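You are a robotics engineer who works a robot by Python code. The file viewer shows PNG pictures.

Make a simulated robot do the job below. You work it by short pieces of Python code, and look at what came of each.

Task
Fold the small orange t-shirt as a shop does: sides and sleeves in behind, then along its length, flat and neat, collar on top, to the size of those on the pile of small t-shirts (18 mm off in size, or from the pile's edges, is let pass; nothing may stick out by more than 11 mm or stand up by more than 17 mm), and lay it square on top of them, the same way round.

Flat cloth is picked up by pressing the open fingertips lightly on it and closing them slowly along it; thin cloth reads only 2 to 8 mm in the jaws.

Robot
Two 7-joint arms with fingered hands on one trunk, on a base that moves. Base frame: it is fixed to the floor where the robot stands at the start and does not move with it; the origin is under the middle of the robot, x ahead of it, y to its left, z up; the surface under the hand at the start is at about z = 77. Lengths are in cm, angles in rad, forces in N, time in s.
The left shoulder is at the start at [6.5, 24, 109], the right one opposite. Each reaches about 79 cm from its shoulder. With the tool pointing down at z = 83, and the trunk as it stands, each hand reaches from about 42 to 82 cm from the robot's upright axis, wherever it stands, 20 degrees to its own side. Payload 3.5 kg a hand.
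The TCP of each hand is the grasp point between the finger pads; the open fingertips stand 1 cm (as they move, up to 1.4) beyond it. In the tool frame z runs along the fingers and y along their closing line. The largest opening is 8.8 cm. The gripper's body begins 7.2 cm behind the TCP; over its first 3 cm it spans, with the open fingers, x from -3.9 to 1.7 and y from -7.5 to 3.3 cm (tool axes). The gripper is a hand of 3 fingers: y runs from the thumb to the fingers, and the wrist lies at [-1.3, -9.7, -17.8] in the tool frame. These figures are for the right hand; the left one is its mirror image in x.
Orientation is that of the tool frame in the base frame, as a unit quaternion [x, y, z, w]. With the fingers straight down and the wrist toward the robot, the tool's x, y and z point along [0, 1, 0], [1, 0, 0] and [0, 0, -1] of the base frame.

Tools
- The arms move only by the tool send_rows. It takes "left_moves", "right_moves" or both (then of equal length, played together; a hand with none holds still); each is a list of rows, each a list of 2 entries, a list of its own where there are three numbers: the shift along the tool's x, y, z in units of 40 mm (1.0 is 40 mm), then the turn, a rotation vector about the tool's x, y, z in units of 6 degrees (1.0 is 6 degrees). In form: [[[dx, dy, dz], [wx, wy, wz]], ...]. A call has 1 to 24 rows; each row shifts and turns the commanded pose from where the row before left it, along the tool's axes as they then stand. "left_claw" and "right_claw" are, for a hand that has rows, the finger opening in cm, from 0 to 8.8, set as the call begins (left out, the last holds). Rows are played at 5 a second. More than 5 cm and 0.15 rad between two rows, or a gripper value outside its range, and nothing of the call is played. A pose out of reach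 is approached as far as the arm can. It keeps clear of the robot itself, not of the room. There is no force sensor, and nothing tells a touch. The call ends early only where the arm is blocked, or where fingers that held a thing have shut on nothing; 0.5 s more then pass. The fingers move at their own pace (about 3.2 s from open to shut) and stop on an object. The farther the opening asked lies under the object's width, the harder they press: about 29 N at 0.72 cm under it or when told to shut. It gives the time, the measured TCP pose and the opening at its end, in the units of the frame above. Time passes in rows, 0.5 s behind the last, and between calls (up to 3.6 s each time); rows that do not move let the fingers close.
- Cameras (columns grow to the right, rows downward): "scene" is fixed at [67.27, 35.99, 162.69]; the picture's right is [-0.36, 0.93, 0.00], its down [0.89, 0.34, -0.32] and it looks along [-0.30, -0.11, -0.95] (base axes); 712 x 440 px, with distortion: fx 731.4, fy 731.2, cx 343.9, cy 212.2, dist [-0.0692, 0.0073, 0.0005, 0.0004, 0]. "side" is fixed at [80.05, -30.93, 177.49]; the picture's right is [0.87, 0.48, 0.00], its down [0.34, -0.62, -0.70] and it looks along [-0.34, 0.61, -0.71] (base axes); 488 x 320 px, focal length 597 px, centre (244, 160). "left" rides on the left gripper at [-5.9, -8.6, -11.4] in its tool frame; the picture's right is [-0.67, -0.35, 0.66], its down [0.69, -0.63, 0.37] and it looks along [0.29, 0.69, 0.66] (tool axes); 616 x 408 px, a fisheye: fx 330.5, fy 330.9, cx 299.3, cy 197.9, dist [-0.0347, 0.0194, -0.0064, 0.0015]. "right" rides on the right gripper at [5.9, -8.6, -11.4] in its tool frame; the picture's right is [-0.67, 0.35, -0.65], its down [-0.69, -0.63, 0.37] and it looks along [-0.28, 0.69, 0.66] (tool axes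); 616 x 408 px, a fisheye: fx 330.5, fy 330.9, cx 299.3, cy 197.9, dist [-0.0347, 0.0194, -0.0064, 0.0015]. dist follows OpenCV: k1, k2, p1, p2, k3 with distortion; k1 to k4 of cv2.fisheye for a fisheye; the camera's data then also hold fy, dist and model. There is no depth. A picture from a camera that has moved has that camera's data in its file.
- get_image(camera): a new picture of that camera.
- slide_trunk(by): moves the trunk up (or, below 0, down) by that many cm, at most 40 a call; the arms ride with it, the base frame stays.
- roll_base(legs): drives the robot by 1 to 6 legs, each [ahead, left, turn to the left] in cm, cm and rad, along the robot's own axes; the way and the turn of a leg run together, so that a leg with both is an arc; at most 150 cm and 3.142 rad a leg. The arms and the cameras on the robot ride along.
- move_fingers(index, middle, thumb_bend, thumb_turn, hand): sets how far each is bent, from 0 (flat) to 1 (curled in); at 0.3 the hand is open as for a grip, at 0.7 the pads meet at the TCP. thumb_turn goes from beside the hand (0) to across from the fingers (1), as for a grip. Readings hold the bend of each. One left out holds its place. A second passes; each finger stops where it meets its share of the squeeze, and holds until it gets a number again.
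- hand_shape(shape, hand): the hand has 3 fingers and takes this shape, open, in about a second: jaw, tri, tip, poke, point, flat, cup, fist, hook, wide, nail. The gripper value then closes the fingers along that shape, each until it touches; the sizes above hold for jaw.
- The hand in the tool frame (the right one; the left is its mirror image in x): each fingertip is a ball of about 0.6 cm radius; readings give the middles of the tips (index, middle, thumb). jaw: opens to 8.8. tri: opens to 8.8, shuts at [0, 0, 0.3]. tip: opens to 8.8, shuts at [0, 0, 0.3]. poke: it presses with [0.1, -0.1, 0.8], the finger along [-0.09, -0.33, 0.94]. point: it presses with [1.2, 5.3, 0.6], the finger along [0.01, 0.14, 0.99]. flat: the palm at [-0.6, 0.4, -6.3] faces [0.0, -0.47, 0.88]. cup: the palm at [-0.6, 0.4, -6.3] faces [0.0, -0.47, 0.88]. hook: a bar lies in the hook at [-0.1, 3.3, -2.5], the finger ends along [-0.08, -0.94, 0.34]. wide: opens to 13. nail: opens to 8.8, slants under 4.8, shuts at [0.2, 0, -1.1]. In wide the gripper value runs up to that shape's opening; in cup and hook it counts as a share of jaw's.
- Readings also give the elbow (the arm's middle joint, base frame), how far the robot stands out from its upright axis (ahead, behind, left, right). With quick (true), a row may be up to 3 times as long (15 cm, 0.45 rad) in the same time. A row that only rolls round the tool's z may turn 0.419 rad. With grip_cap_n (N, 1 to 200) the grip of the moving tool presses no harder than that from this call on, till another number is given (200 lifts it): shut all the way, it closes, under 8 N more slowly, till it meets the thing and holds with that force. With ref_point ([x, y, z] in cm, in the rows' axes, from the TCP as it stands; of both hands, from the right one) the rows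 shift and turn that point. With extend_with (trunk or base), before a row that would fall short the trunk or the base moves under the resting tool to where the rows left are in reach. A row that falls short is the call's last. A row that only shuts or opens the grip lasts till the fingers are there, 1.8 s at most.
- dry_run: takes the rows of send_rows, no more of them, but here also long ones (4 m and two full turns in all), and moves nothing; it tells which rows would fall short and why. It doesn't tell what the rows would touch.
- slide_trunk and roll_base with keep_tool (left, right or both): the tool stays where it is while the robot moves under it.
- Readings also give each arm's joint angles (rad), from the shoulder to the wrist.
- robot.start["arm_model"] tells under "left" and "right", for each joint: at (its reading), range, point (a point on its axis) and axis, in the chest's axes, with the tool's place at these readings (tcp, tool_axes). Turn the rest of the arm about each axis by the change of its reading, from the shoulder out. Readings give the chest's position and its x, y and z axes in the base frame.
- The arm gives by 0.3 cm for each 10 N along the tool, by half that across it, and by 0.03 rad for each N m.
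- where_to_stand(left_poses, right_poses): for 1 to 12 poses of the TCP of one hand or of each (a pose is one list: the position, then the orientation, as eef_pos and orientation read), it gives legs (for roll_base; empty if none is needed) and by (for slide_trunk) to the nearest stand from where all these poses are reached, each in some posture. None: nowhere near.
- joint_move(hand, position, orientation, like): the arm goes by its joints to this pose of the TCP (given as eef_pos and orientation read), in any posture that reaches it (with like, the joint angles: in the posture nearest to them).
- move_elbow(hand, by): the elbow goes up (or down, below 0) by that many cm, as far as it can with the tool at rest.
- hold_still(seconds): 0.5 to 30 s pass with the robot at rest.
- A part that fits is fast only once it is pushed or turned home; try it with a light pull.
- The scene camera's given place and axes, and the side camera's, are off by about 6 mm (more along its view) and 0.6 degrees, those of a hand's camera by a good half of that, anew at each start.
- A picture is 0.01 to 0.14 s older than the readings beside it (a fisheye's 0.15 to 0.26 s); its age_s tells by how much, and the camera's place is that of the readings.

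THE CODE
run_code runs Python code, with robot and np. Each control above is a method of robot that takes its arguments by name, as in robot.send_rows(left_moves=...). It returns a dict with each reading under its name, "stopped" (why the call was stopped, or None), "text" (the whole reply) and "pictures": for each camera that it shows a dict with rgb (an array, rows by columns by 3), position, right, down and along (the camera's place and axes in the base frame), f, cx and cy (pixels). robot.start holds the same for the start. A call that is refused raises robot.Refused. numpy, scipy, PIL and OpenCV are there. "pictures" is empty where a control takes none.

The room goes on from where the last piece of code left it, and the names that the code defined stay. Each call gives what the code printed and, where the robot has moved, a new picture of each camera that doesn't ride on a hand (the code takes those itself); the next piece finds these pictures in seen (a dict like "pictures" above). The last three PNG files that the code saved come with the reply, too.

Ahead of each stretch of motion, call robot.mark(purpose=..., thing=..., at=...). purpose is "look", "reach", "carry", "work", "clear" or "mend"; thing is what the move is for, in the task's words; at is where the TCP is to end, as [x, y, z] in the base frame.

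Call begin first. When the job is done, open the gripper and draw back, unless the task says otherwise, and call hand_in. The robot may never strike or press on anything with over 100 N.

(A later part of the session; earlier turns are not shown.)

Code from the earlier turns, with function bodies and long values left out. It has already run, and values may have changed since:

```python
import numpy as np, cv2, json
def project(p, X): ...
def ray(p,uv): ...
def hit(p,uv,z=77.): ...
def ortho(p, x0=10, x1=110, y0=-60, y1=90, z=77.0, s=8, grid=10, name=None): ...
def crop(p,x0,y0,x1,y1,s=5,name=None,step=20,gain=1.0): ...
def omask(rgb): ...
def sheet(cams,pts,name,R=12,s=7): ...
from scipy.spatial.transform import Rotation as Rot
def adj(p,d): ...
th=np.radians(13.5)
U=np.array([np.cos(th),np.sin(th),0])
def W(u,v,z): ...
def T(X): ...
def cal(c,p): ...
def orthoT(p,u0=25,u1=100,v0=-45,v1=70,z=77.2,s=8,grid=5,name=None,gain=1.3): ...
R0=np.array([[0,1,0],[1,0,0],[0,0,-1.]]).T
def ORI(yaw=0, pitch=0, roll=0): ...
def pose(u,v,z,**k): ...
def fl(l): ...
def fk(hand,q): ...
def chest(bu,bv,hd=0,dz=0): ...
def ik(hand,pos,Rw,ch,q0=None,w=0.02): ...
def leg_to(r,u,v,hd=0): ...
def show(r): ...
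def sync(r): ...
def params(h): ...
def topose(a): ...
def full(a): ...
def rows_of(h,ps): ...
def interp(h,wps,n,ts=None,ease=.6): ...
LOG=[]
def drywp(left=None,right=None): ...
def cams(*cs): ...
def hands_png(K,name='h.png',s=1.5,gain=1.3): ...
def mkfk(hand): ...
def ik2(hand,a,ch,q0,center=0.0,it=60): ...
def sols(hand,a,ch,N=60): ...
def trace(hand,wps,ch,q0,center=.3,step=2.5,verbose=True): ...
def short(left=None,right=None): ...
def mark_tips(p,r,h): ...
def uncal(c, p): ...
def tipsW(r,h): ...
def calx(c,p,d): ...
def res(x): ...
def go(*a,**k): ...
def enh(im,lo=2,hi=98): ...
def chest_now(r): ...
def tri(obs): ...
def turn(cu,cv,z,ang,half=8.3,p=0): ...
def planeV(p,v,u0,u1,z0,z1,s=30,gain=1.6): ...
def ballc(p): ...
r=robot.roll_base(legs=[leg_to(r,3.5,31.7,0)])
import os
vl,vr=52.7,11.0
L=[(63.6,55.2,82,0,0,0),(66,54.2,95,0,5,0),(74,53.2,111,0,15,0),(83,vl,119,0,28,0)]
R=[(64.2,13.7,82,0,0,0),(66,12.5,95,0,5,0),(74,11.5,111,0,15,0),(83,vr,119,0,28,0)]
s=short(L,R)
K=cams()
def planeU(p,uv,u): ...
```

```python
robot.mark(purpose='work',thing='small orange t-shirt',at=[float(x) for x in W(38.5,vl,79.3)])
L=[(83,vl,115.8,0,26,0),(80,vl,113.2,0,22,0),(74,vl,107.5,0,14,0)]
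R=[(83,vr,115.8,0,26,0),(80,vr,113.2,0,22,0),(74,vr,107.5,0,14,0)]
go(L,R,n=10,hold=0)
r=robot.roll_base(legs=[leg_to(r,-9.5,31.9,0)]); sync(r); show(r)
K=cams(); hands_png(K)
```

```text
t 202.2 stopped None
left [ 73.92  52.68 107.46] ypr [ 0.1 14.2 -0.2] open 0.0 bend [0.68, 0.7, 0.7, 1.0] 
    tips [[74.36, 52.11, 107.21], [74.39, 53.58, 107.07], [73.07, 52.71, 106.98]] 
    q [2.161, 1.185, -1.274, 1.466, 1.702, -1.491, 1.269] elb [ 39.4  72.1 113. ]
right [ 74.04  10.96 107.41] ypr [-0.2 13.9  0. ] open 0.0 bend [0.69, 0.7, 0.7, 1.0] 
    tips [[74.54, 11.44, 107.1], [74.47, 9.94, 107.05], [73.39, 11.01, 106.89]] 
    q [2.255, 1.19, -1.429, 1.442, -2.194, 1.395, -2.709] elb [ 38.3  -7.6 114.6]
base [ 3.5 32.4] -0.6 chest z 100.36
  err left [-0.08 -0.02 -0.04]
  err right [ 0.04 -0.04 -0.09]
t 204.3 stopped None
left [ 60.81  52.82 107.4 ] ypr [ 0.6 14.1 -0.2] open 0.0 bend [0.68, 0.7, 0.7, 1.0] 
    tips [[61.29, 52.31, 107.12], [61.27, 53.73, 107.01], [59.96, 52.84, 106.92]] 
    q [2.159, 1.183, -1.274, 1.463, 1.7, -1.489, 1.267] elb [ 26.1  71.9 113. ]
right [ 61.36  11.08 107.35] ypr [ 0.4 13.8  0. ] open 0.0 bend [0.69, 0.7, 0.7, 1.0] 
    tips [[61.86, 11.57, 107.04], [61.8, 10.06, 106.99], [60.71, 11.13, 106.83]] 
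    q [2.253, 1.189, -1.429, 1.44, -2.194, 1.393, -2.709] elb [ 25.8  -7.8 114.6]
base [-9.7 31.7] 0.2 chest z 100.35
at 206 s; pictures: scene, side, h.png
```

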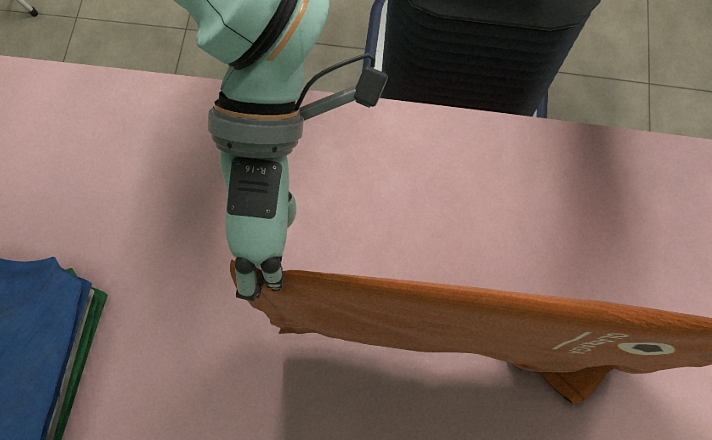

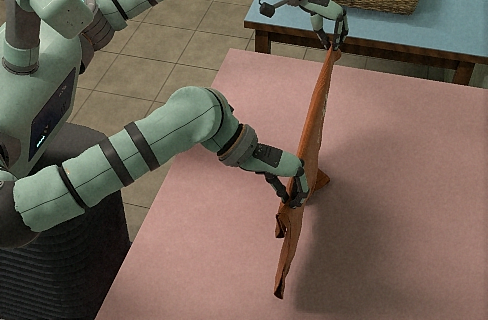

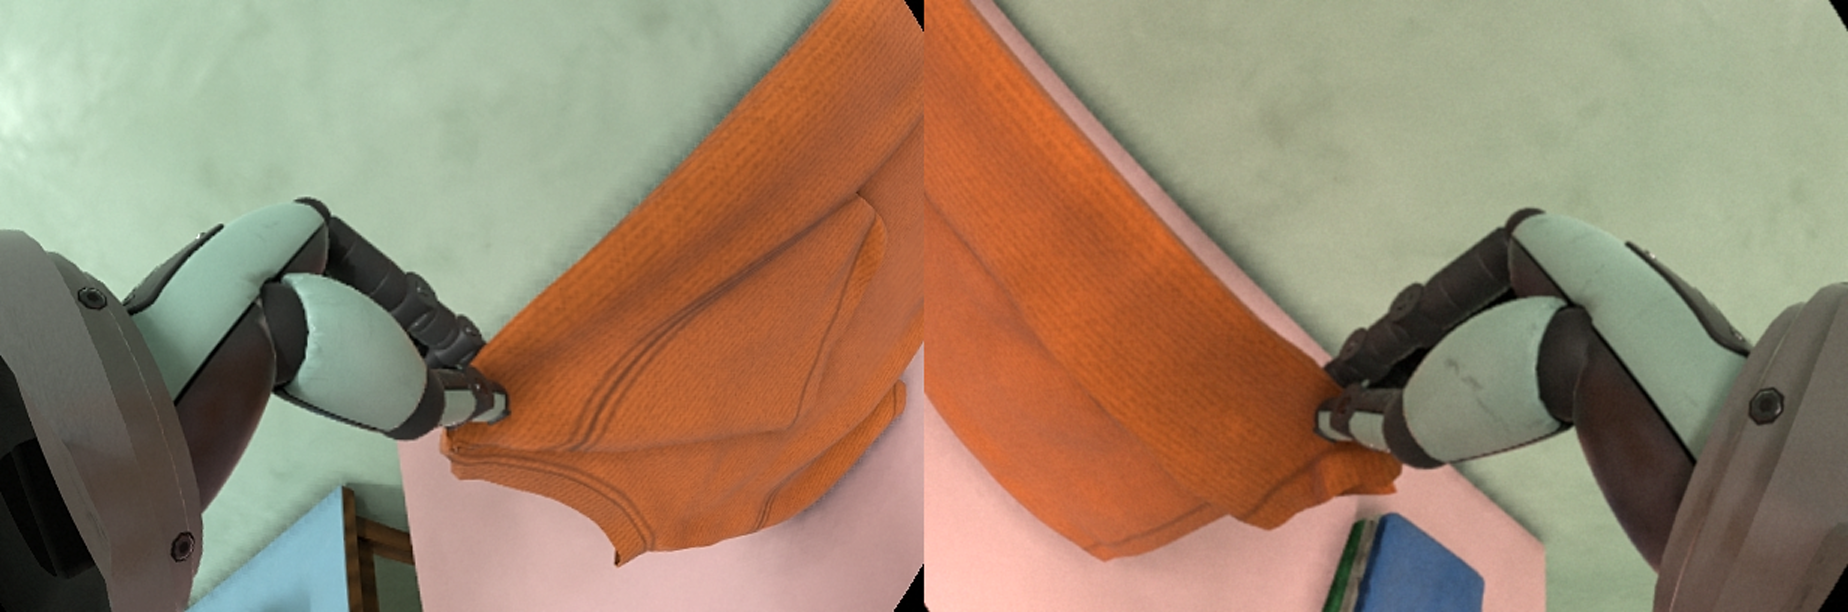

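```python
def both(ws,vl,vr): return [(u,vl,z,0,p,0) for u,z,p in ws],[(u,vr,z,0,p,0) for u,z,p in ws]
ws=[(68,110,22),(65,105,17),(56.5,96,8),(46,87,-5),(36.3,79.3,-16)]
L,R=both(ws,vl,vr); print(short(L,R))
```

```text
every row is in reach
at 207 s; pictures: scene, side
```

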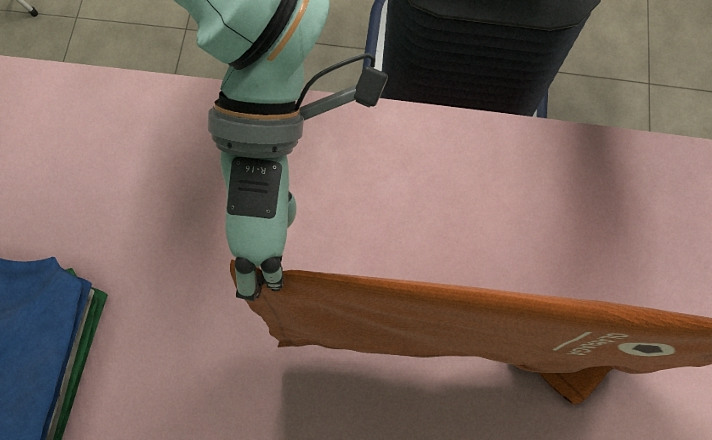

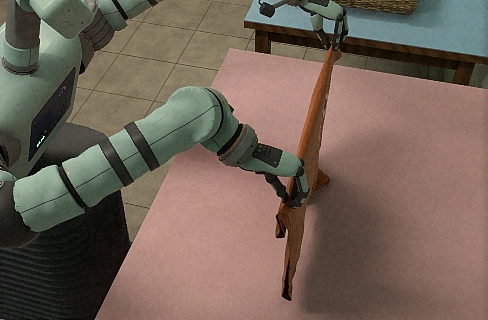

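```python
L,R=both(ws[:3],vl,vr)
go(L,R,n=16,hold=0)
K=cams(); hands_png(K)
```

```text
t 211.4 stopped None
left [56.49 52.7  96.03] ypr [ 0.3  8.  -0.1] open 0.0 bend [0.68, 0.7, 0.7, 1.0] 
    tips [[56.94, 52.18, 95.7], [56.91, 53.6, 95.59], [55.6, 52.72, 95.64]] 
    q [1.981, 1.29, -1.318, 1.773, 1.607, -1.422, 1.45] elb [ 24.7  75.2 109.5]
right [56.42 11.   96.06] ypr [-0.2  8.   0. ] open 0.0 bend [0.69, 0.7, 0.7, 1.0] 
    tips [[56.88, 11.48, 95.7], [56.89, 9.99, 95.75], [55.71, 11.06, 95.61]] 
    q [2.089, 1.309, -1.464, 1.787, -2.29, 1.353, -2.445] elb [ 24.4 -11.4 111.3]
base [-9.7 31.7] 0.2 chest z 100.43
  err left [-0.01 -0.    0.03]
  err right [-0.08  0.    0.06]
at 212 s; pictures: scene, side, h.png
```

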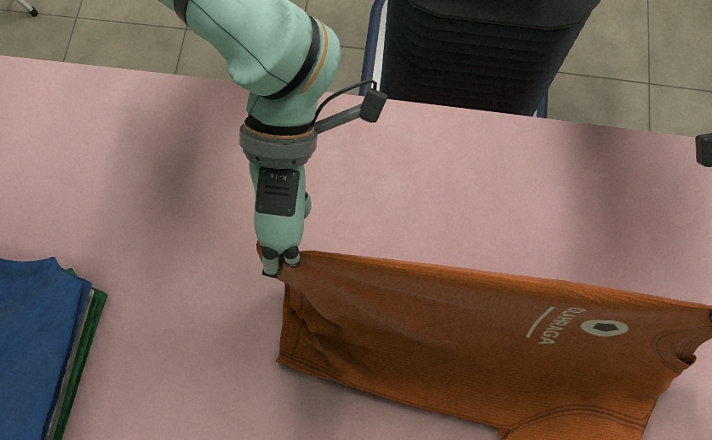

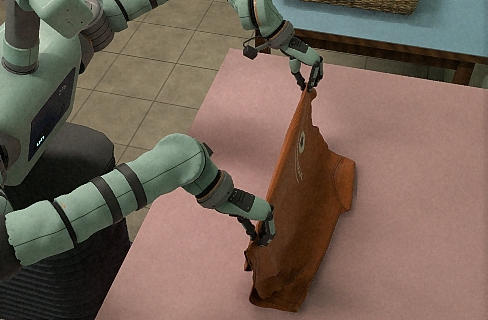

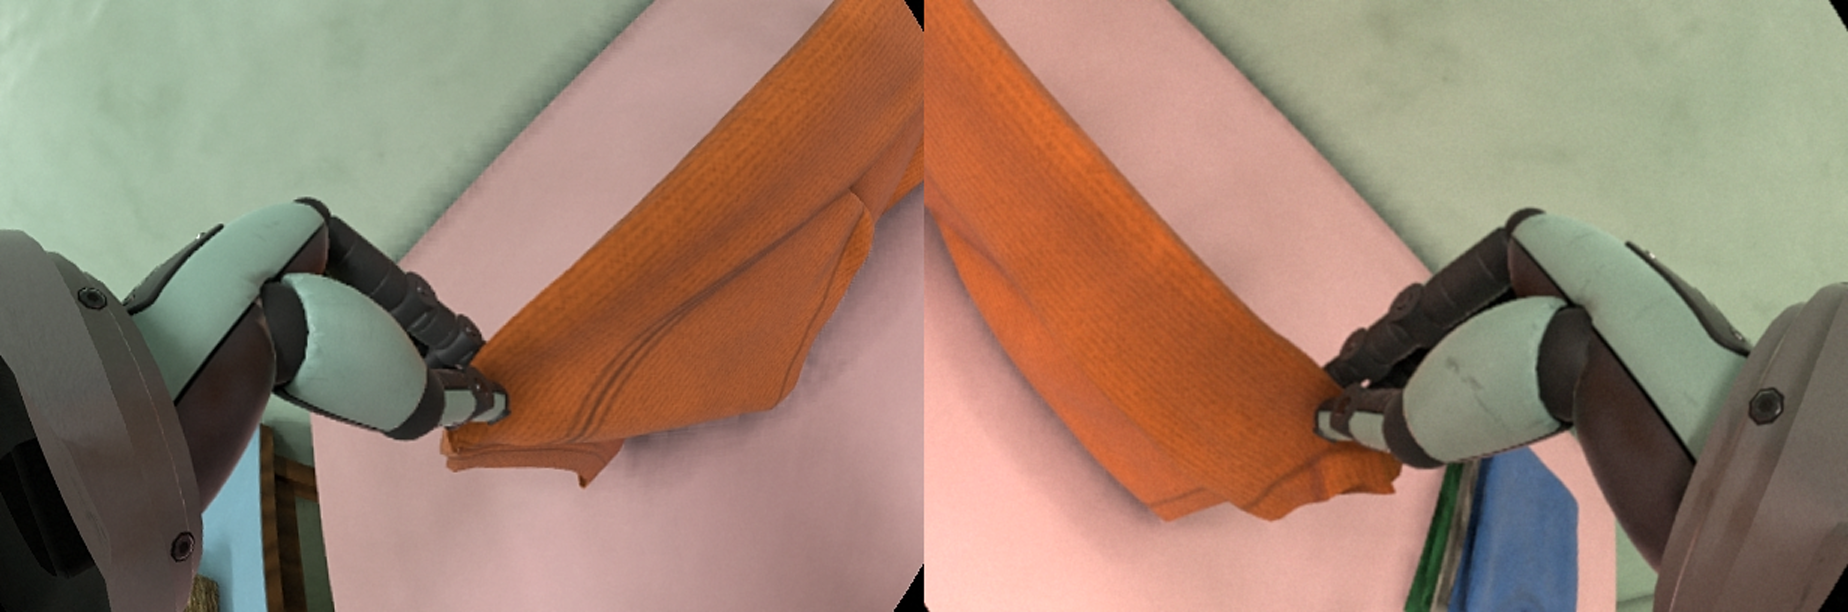

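```python
L,R=both([(51,92.3,2),(44,86.3,-7),(36.3,79.3,-16)],vl,vr)
go(L,R,n=18,hold=1)
K=cams(); hands_png(K)
orthoT(K['scene'],30,76,2,62,z=77.5,s=22,grid=2,name='a.png',gain=1.6)
```

```text
t 215.7 stopped None
left [36.29 52.64 79.32] ypr [  0.1 -16.1  -0.1] open 0.0 bend [0.69, 0.7, 0.7, 1.0] 
    tips [[36.47, 52.15, 78.88], [36.5, 53.54, 78.75], [35.32, 52.67, 79.33]] 
    q [1.787, 1.47, -1.491, 2.365, 1.653, -1.454, 1.81] elb [ 20.6  79.6 106.5]
right [36.23 10.95 79.27] ypr [  0.1 -16.2  -0. ] open 0.0 bend [0.7, 0.7, 0.7, 1.0] 
    tips [[36.37, 11.43, 78.8], [36.54, 9.94, 78.8], [35.4, 10.99, 79.15]] 
    q [1.838, 1.478, -1.555, 2.372, -2.318, 1.428, -2.145] elb [ 20.9 -15.9 107.2]
base [-9.7 31.7] 0.2 chest z 100.39
  err left [-0.01 -0.06  0.02]
  err right [-0.07 -0.05 -0.03]
at 217 s; pictures: scene, side, h.png, a.png
```

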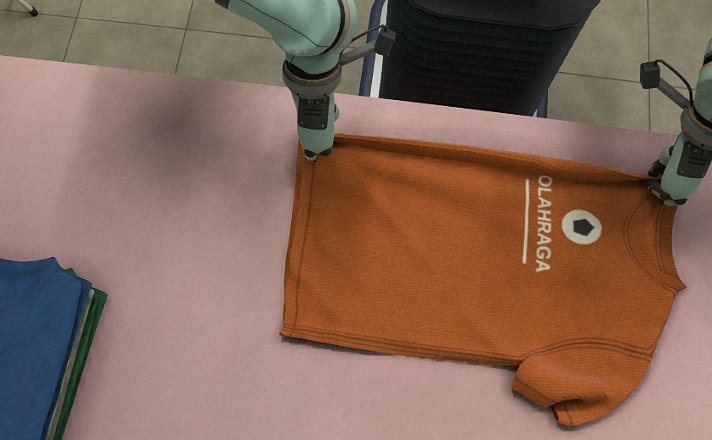

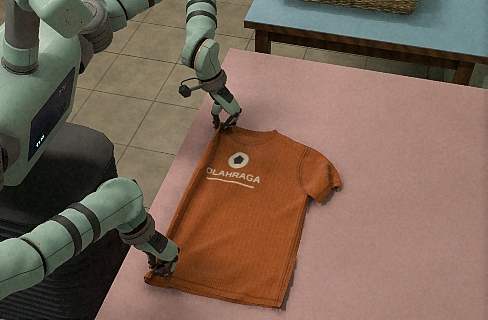

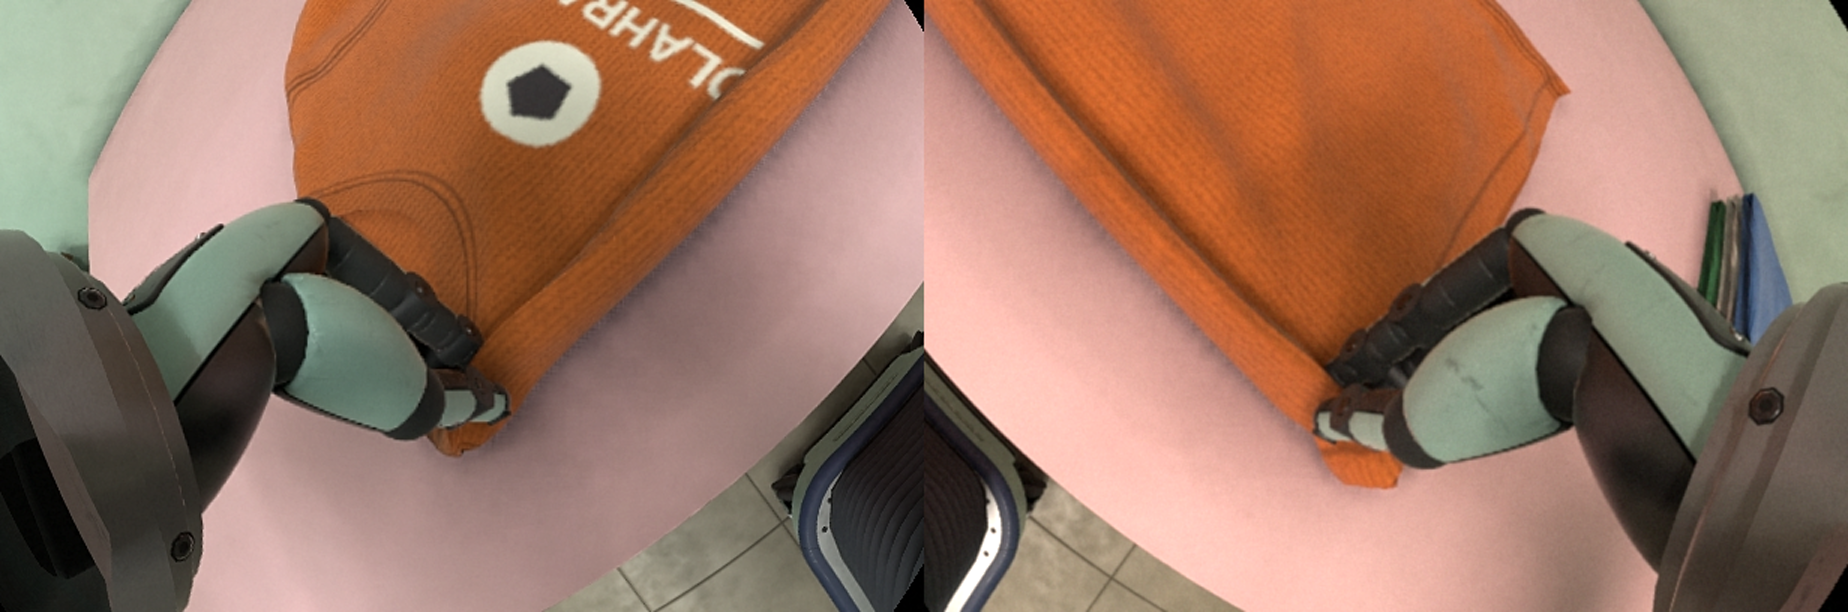

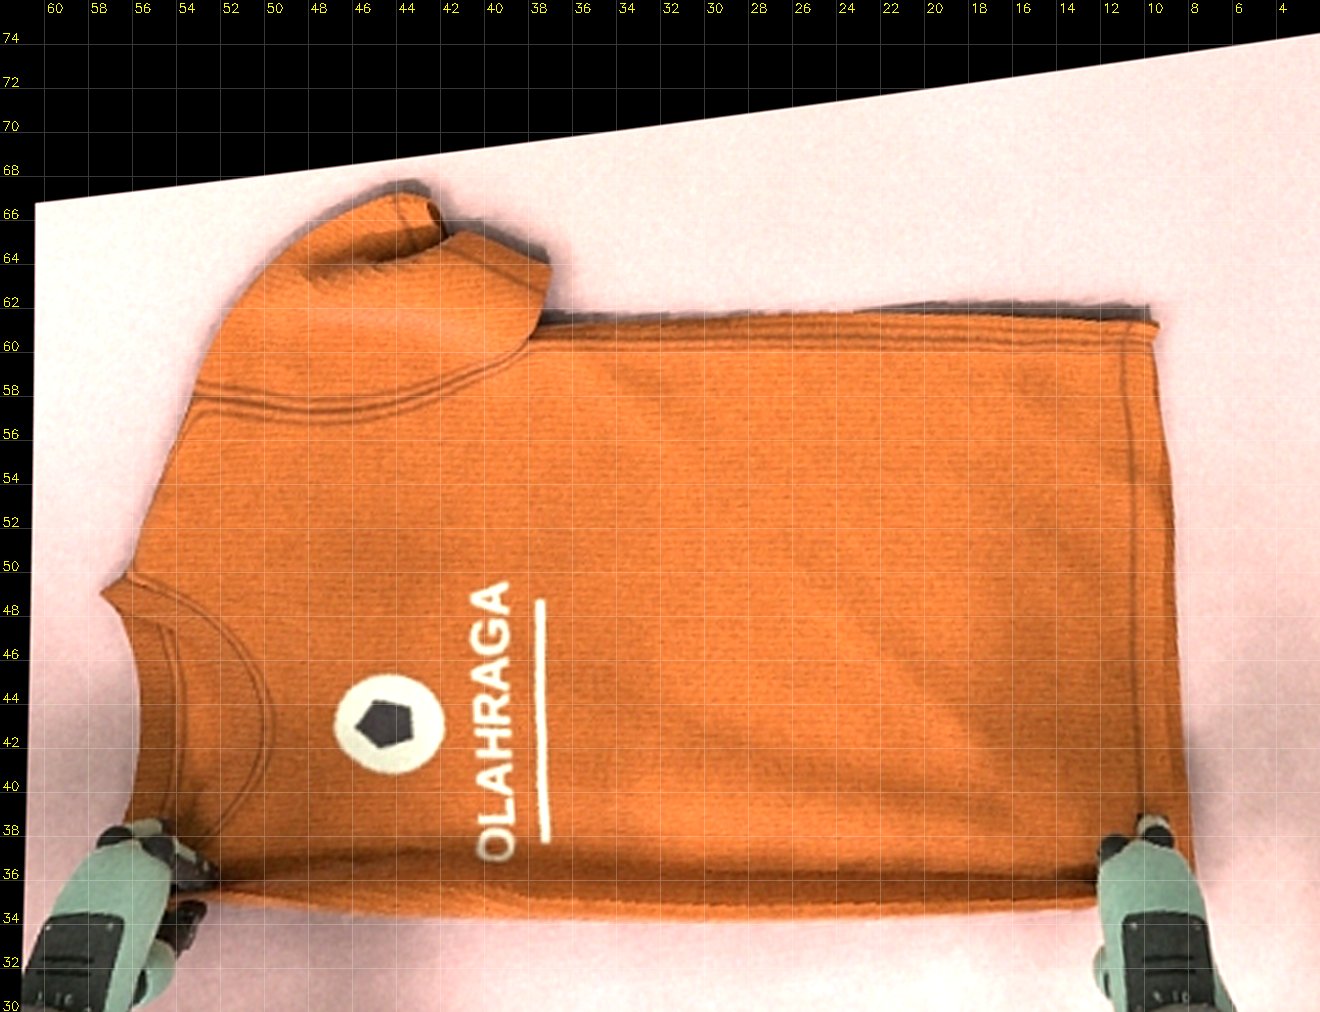

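```python
robot.mark(purpose='clear',thing='small orange t-shirt',at=[float(x) for x in W(36,vl,86)])
L,R=both([(35.2,80.0,-19),(34.8,81.3,-19),(36,85,-17)],vl,vr)
s=short(L,R); print(s)
if s.startswith('every'):
    go(L,R,n=11,ease=0,ts=np.array([0,.4,.68,1]),left_claw=3.6,right_claw=3.6)
    K=cams(); hands_png(K)
    orthoT(K['scene'],30,76,2,62,z=77.6,s=22,grid=2,name='a.png',gain=1.6)
```

```text
every row is in reach
t 220.5 stopped None
left [36.01 52.69 85.07] ypr [  0.2 -16.8   0.2] open 3.72 bend [0.54, 0.54, 0.53, 1.0] 
    tips [[38.18, 52.16, 84.07], [38.26, 53.59, 83.98], [33.56, 52.65, 85.59]] 
    q [1.927, 1.52, -1.435, 2.356, 1.902, -1.56, 1.768] elb [ 19.4  79.7 109.1]
right [35.99 10.97 85.04] ypr [  0.2 -16.9   0.1] open 3.64 bend [0.53, 0.53, 0.54, 1.0] 
    tips [[38.14, 11.47, 84.03], [38.2, 9.99, 84.09], [33.53, 10.98, 85.46]] 
    q [1.96, 1.531, -1.475, 2.363, -2.147, 1.536, -2.278] elb [ 19.5 -16.1 109.5]
base [-9.7 31.7] 0.2 chest z 100.39
  err left [ 0.01 -0.01  0.07]
  err right [-0.01 -0.03  0.04]
at 220 s; pictures: scene, side, h.png, a.png
```

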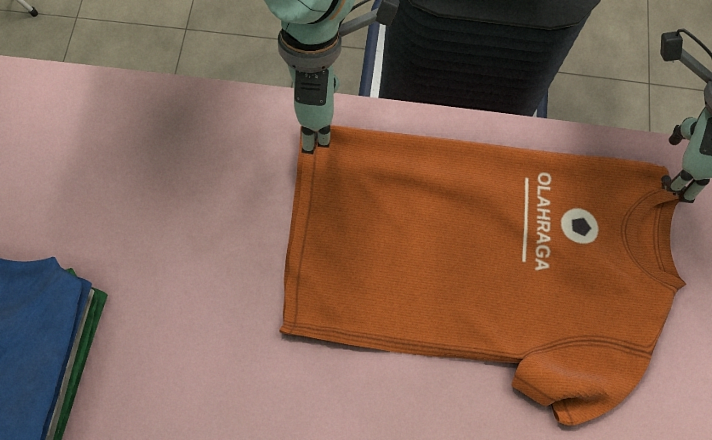

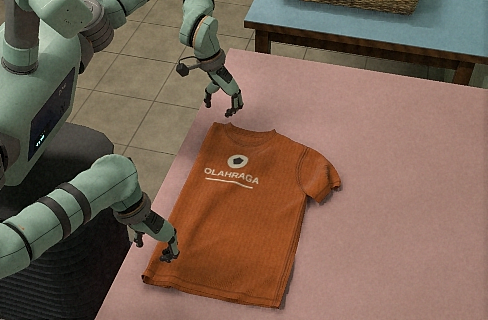

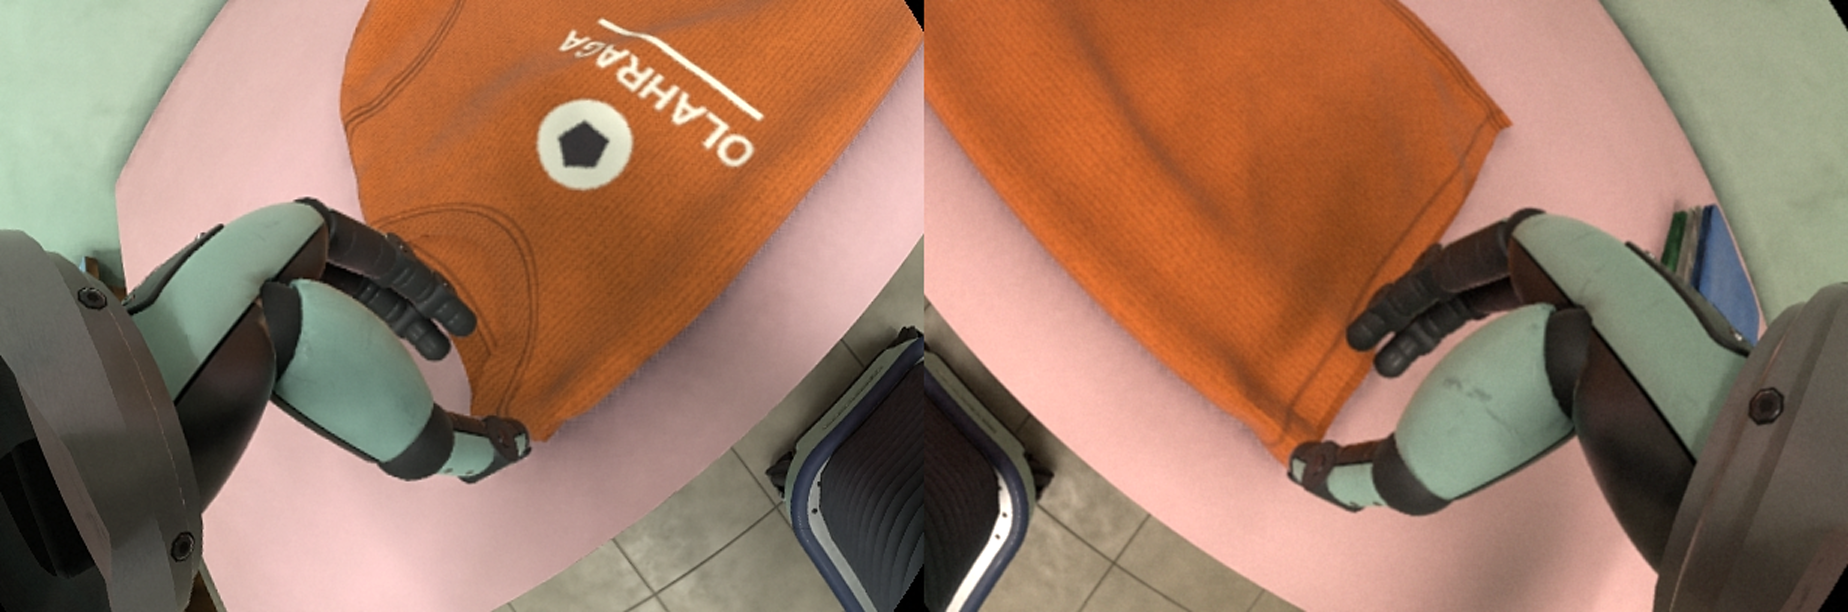

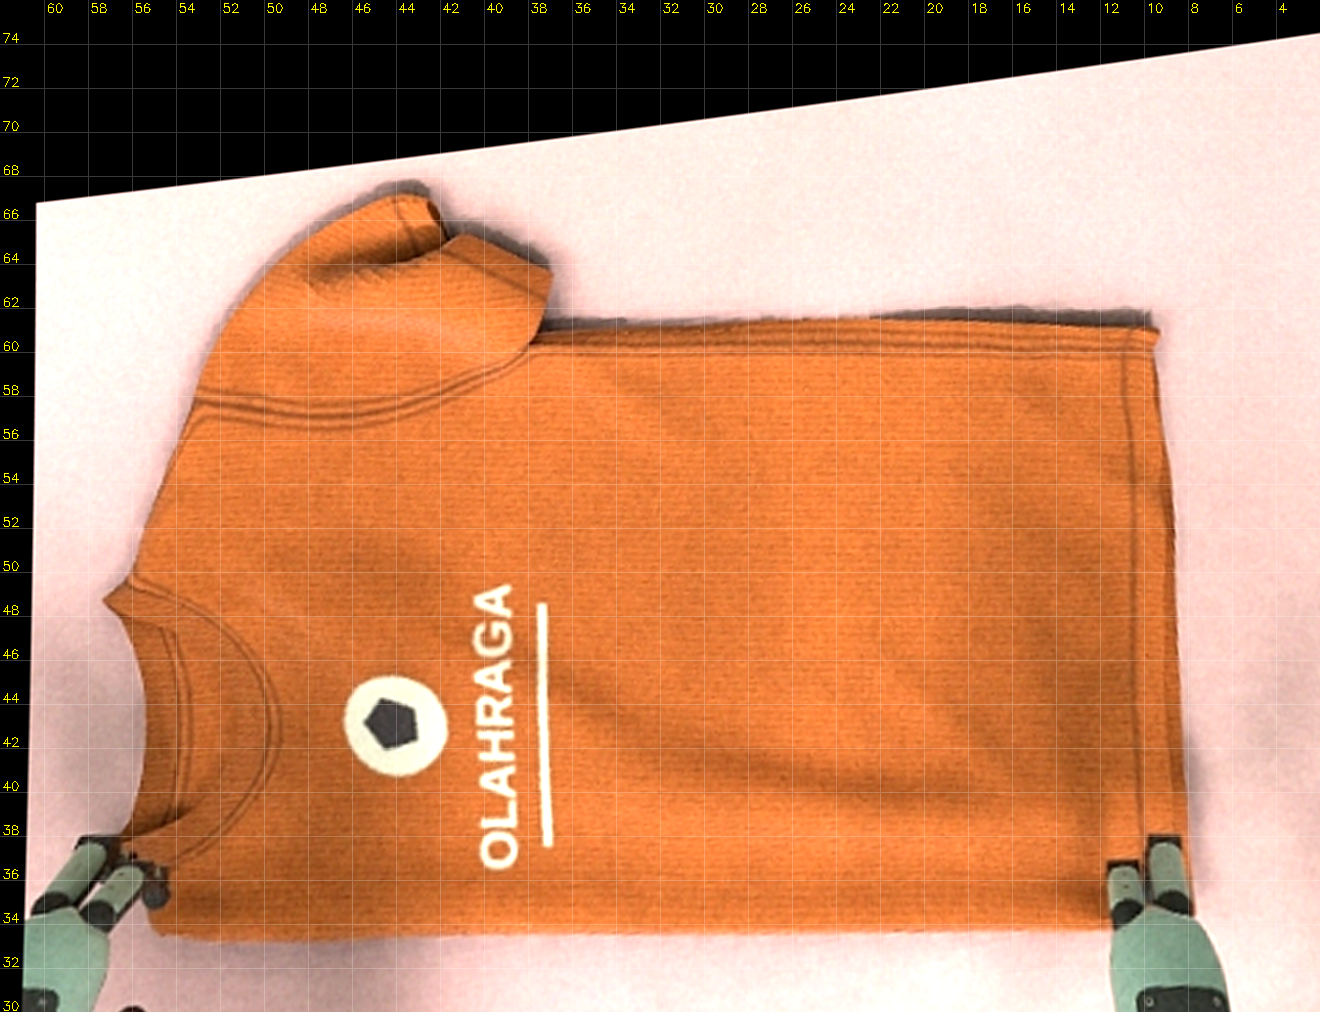

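```python
def ypr(o,h):
    Rm=Rot.from_quat(o[h+'_orientation']).as_matrix()
    return np.round(Rot.from_matrix(Rot.from_euler('z',-th).as_matrix()@Rm@R0.T).as_euler('ZYX',degrees=True)*[1,-1,1])
for o in LOG:
    if o['t']<112:
        b=o['robot x, y, heading']
        print(o['t'],'L',np.round(T(np.array(o['left_eef_pos'])),1),ypr(o,'left'),o['left_opening'],'R',np.round(T(np.array(o['right_eef_pos'])),1),ypr(o,'right'),o['right_opening'],np.round(T([b[0],b[1],0])[:2],1))
print(len(os.listdir('pics')),sorted(os.listdir('pics'))[:10])
```

```text
11.9 L [53.1 52.6 80.5] [-0. -0. -0.] 3.62 R [53.3 10.4 80.4] [-0.  0. -0.] 3.6 [ 3.7 31.7]
13.4 L [53.1 52.7 78.2] [-0.  0. -0.] 3.64 R [53.2 10.5 78.1] [-0.  0. -0.] 3.64 [ 3.7 31.7]
14.1 L [53.1 52.7 78.2] [-0.  0. -0.] 3.56 R [53.1 10.5 78.1] [-0.  0. -0.] 3.52 [ 3.7 31.7]
17.7 L [53.1 52.7 78.2] [-0.  0. -0.] 0.0 R [53.1 10.5 78.1] [-0.  0.  0.] 0.0 [ 3.7 31.7]
20.1 L [56.  53.  84.5] [-0. -0. -0.] 0.0 R [56.1 10.2 84.5] [-0.  0. -0.] 0.0 [ 3.7 31.7]
23.0 L [68.7 53.2 95.1] [-0. -0. -0.] 0.0 R [69.5 10.1 95.6] [-0.  0. -0.] 0.0 [ 3.7 31.7]
27.6 L [56.  53.1 83.6] [ 0.  0. -0.] 0.0 R [55.9 10.1 83.6] [ 0. -0.  0.] 0.0 [ 3.7 31.7]
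30.4 L [46.5 53.  79.2] [  0. -14.   0.] 0.0 R [46.6 10.1 79.3] [  0. -14.   0.] 0.0 [ 3.7 31.7]
32.6 L [45.3 53.  80.5] [  0. -20.  -0.] 3.72 R [45.4 10.1 80.6] [  0. -20.   0.] 3.58 [ 3.7 31.7]
34.7 L [54.  52.9 88. ] [ 0. -8.  0.] 3.72 R [58.  10.4 86. ] [ 0. -5.  0.] 3.58 [ 3.7 31.7]
40.1 L [64.9 52.7 78.2] [ 0. -0. -0.] 3.72 R [64.7 10.6 78.1] [0. 0. 0.] 3.6 [ 3.7 31.7]
42.7 L [63.2 52.7 78.2] [ 0. -0. -0.] 0.0 R [63.  10.6 78.2] [ 0. -0.  0.] 0.0 [ 3.7 31.7]
47.4 L [45.1 53.2 95. ] [  0. -27.   0.] 0.0 R [45.  10.1 95. ] [  0. -27.   0.] 0.0 [ 3.7 31.7]
52.0 L [56.4 53.2 84.7] [  0. -28.   0.] 0.0 R [56.3 10.1 84.7] [  0. -28.   0.] 0.0 [ 3.7 31.7]
54.9 L [63.6 53.1 79.8] [ -0. -20.  -0.] 0.0 R [63.4 10.3 79.8] [  0. -20.  -0.] 0.0 [ 3.7 31.7]
55.7 L [64.  53.1 79.3] [  0. -16.   0.] 0.0 R [64.  10.3 79.3] [  0. -16.   0.] 0.0 [ 3.7 31.7]
57.8 L [66.  53.2 80.6] [  0. -12.   0.] 4.04 R [66.1 10.3 80.6] [  0. -12.   0.] 4.04 [ 3.7 31.7]
62.4 L [63.2 31.7 82.5] [-90.  -0.  -0.] 4.92 R [46.6 31.6 82.6] [-90.  -0.  -0.] 4.8 [ 3.7 31.7]
64.1 L [63.2 32.1 78.4] [-90.   0.   0.] 4.94 R [46.6 32.1 78.3] [-90.   0.  -0.] 4.82 [ 3.7 31.7]
67.3 L [63.3 34.3 78.4] [-90.   0.  -0.] 0.0 R [46.6 34.3 78.3] [-90.  -0.   0.] 0.06 [ 3.7 31.7]
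75.1 L [63.4 38.5 88.5] [-90.  -0.  -0.] 0.0 R [46.4 38.5 88.7] [-90.  -0.  -0.] 0.0 [ 3.7 31.7]
78.2 L [ 63.4  37.  103.5] [-90.   0.  -0.] 0.0 R [ 46.5  36.8 103.6] [-90.  -0.  -0.] 0.0 [ 3.7 31.7]
85.4 L [ 53.   40.2 109. ] [-0. -0.  0.] 0.0 R [ 53.   23.1 109.1] [-0. -0.  0.] 0.0 [ 3.7 31.7]
95.9 L [ 68.2 -14.6  95.3] [-1.  0.  0.] 0.0 R [ 67.9 -31.6  95.2] [-1. -0.  0.] 0.0 [  3.9 -22.9]
99.0 L [ 77.8 -15.6  87.2] [-1.  0.  0.] 0.0 R [ 77.4 -32.5  87.2] [-1.  0. -0.] 0.0 [  3.9 -22.9]
100.6 L [ 79.5 -15.5  85.7] [-1.  0.  0.] 0.0 R [ 78.6 -32.5  85.7] [-1.  0. -0.] 0.0 [  3.9 -22.9]
102.7 L [ 80.8 -15.5  87.2] [-1.  5.  0.] 4.48 R [ 80.3 -32.5  87.2] [-1.  5. -0.] 4.42 [  3.9 -22.9]
106.0 L [ 57.   -6.4 102. ] [ 0. -0. -0.] 4.48 R [ 57.  -39.9 102. ] [-0.  0. -0.] 4.42 [  3.9 -22.9]
108.9 L [ 60.3 -14.3  84.9] [-0. -2.  0.] 4.56 R [ 56.9 -40.  102. ] [-0.  0. -0.] 4.42 [  3.9 -22.9]
109.7 L [ 60.2 -14.2  84.7] [-0.  4.  0.] 4.52 R [ 56.9 -40.  102. ] [-0.  0. -0.] 4.42 [  3.9 -22.9]
728 ['000_left.json', '000_left.png', '000_right.json', '000_right.png', '000_scene.json', '000_scene.png', '000_side.json', '000_side.png', '001_scene.json', '001_scene.png']
at 220 s; pictures: none, as the robot has not moved
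```

```python
robot.mark(purpose='reach',thing='small orange t-shirt',at=[float(x) for x in W(53.1,52.2,78.0)])
go([(44,52.4,85,0,-8,0),(52.6,52.2,81.2,0,0,0)],[(44,11.4,85,0,-8,0),(53.0,11.8,81.2,0,0,0)],n=9,hold=0)
K=cams(); hands_png(K)
orthoT(K['scene'],30,70,2,62,z=77.7,s=22,grid=2,name='a.png',gain=1.6)
orthoT(K['side'],30,70,2,62,z=77.7,s=22,grid=2,name='b.png',gain=1.6)
```

```text
t 222.7 stopped None
left [52.63 52.22 81.34] ypr [-0.   0.   0.3] open 3.72 bend [0.54, 0.54, 0.53, 1.0] 
    tips [[55.0, 51.68, 81.02], [55.11, 53.11, 80.96], [50.14, 52.19, 81.13]] 
    q [1.768, 1.265, -1.429, 1.918, 1.396, -1.299, 1.6] elb [ 25.5  76.1 104.5]
right [53.   11.79 81.24] ypr [ 0.1  0.1 -0.2] open 3.64 bend [0.53, 0.53, 0.54, 1.0] 
    tips [[55.36, 12.29, 80.9], [55.39, 10.81, 80.98], [50.53, 11.81, 80.92]] 
    q [1.845, 1.262, -1.532, 1.908, -2.44, 1.246, -2.217] elb [ 25.9 -11.9 105.8]
base [-9.7 31.7] 0.2 chest z 100.28
  err left [0.03 0.02 0.14]
  err right [-0.   -0.01  0.04]
at 223 s; pictures: scene, side, h.png, a.png, b.png
```

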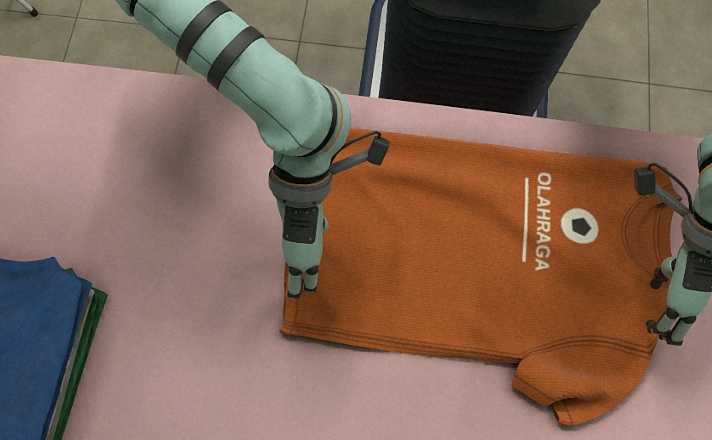

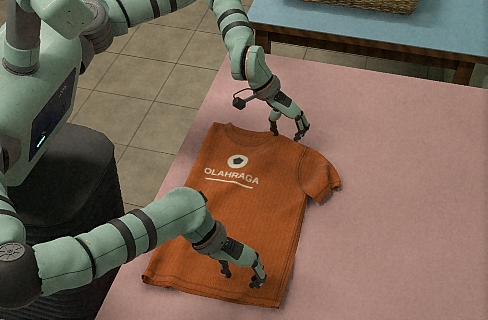

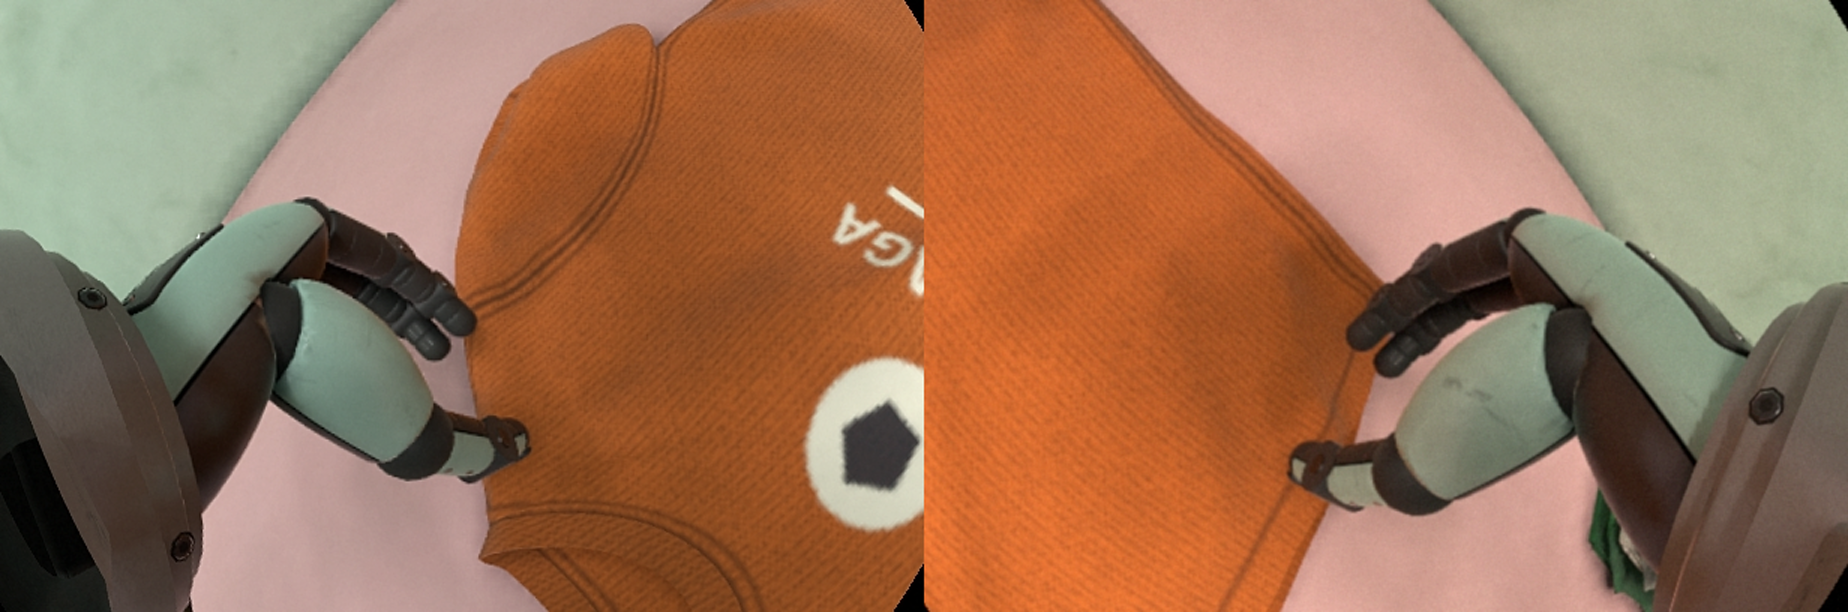

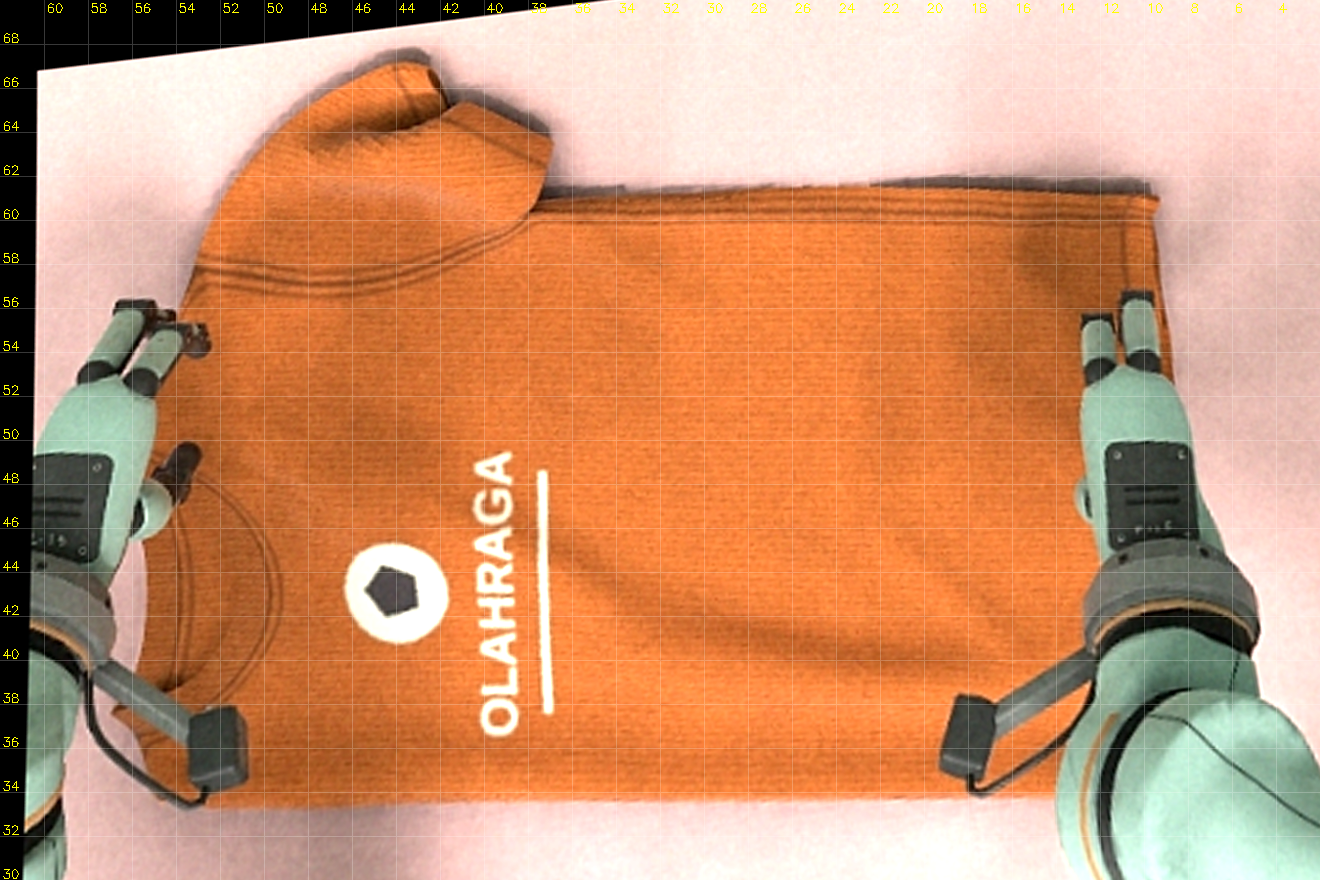

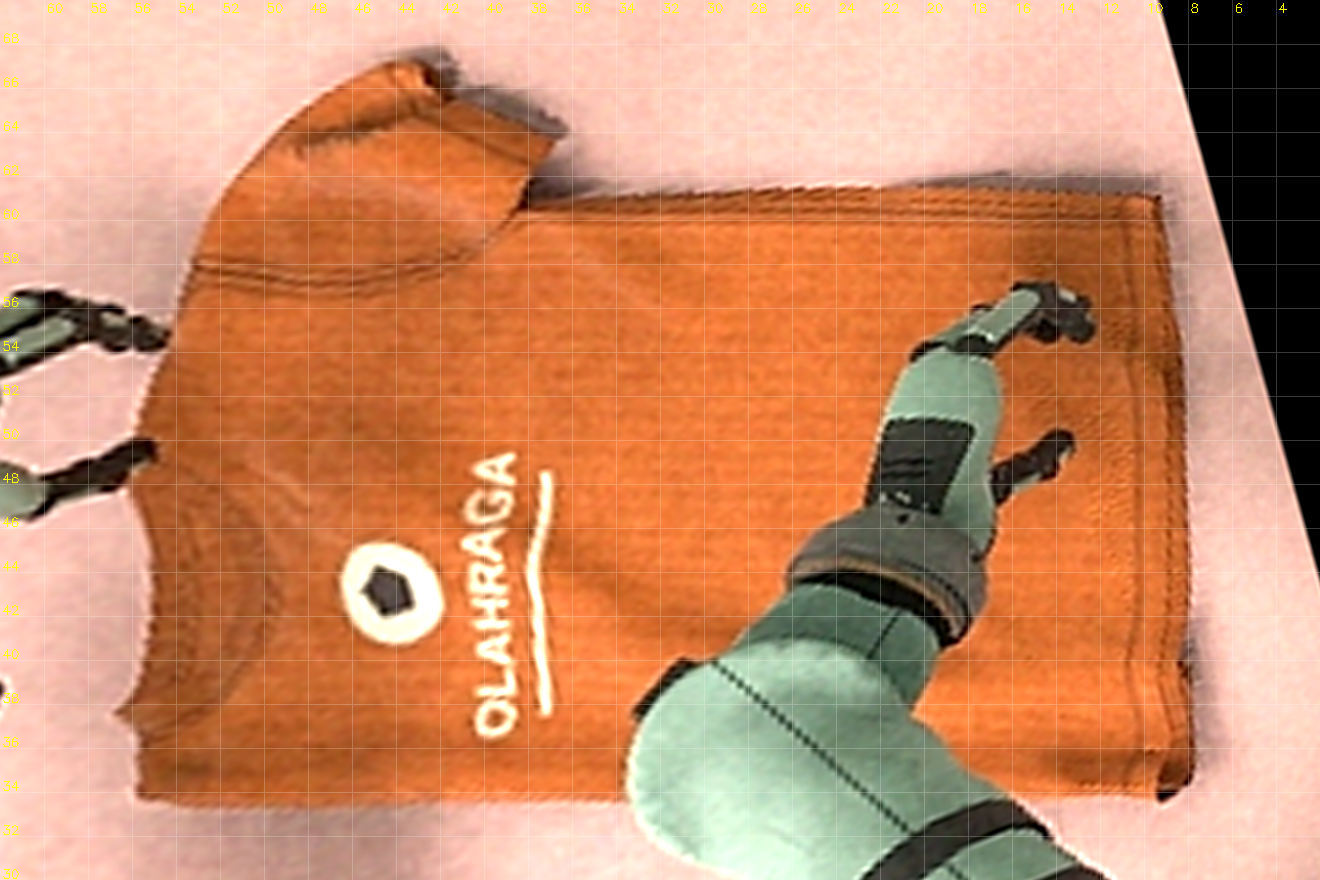

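```python
go([(52.85,52.2,77.92,0,0,0)],[(53.15,11.8,77.88,0,0,0)],n=4,hold=0)
robot.mark(purpose='work',thing='small orange t-shirt',at=[float(x) for x in W(35.5,52.6,95)])
go([(51.1,52.2,77.92,0,0,0)],[(51.4,11.8,77.88,0,0,0)],n=7,ease=0,hold=4,left_claw=0,right_claw=0)
K=cams(); hands_png(K)
vl,vr=52.6,11.4
L,R=both([(50.2,81.5,-4),(45.5,88.3,-15),(40,93,-24),(35.6,95.0,-27)],vl,vr)
print(short(L,R))
```

```text
t 223.8 stopped None
left [52.88 52.25 78.2 ] ypr [-0.   0.2  0.1] open 3.74 bend [0.54, 0.54, 0.53, 1.0] 
    tips [[55.25, 51.71, 77.89], [55.36, 53.14, 77.82], [50.39, 52.22, 77.98]] 
    q [1.7, 1.23, -1.44, 1.89, 1.302, -1.251, 1.616] elb [ 25.9  75.7 102.8]
right [53.11 11.79 78.15] ypr [ 0.1  0.3 -0.2] open 3.66 bend [0.54, 0.53, 0.53, 1.0] 
    tips [[55.47, 12.28, 77.82], [55.5, 10.8, 77.9], [50.64, 11.8, 77.83]] 
    q [1.78, 1.23, -1.546, 1.888, -2.506, 1.201, -2.157] elb [ 26.5 -11.6 104.2]
base [-9.7 31.7] 0.2 chest z 100.32
  err left [0.03 0.05 0.28]
  err right [-0.04 -0.01  0.27]
t 226.6 stopped None
left [51.17 52.17 78.29] ypr [-0.   0.4  0.3] open 0.0 bend [0.68, 0.71, 0.7, 1.0] 
    tips [[51.49, 51.6, 77.86], [51.51, 53.1, 77.91], [50.45, 52.17, 77.99]] 
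    q [1.695, 1.262, -1.438, 1.965, 1.29, -1.279, 1.669] elb [ 25.2  76.4 103. ]
right [51.41 11.78 78.23] ypr [ 0.1  0.4 -0.3] open 0.0 bend [0.68, 0.7, 0.7, 1.0] 
    tips [[51.67, 12.32, 77.84], [51.9, 10.76, 77.91], [50.49, 11.88, 77.82]] 
    q [1.78, 1.26, -1.548, 1.962, -2.539, 1.229, -2.124] elb [ 25.8 -12.3 104.4]
base [-9.7 31.7] 0.2 chest z 100.3
  err left [ 0.07 -0.03  0.37]
  err right [ 0.01 -0.02  0.35]
every row is in reach
at 227 s; pictures: scene, side, h.png
```

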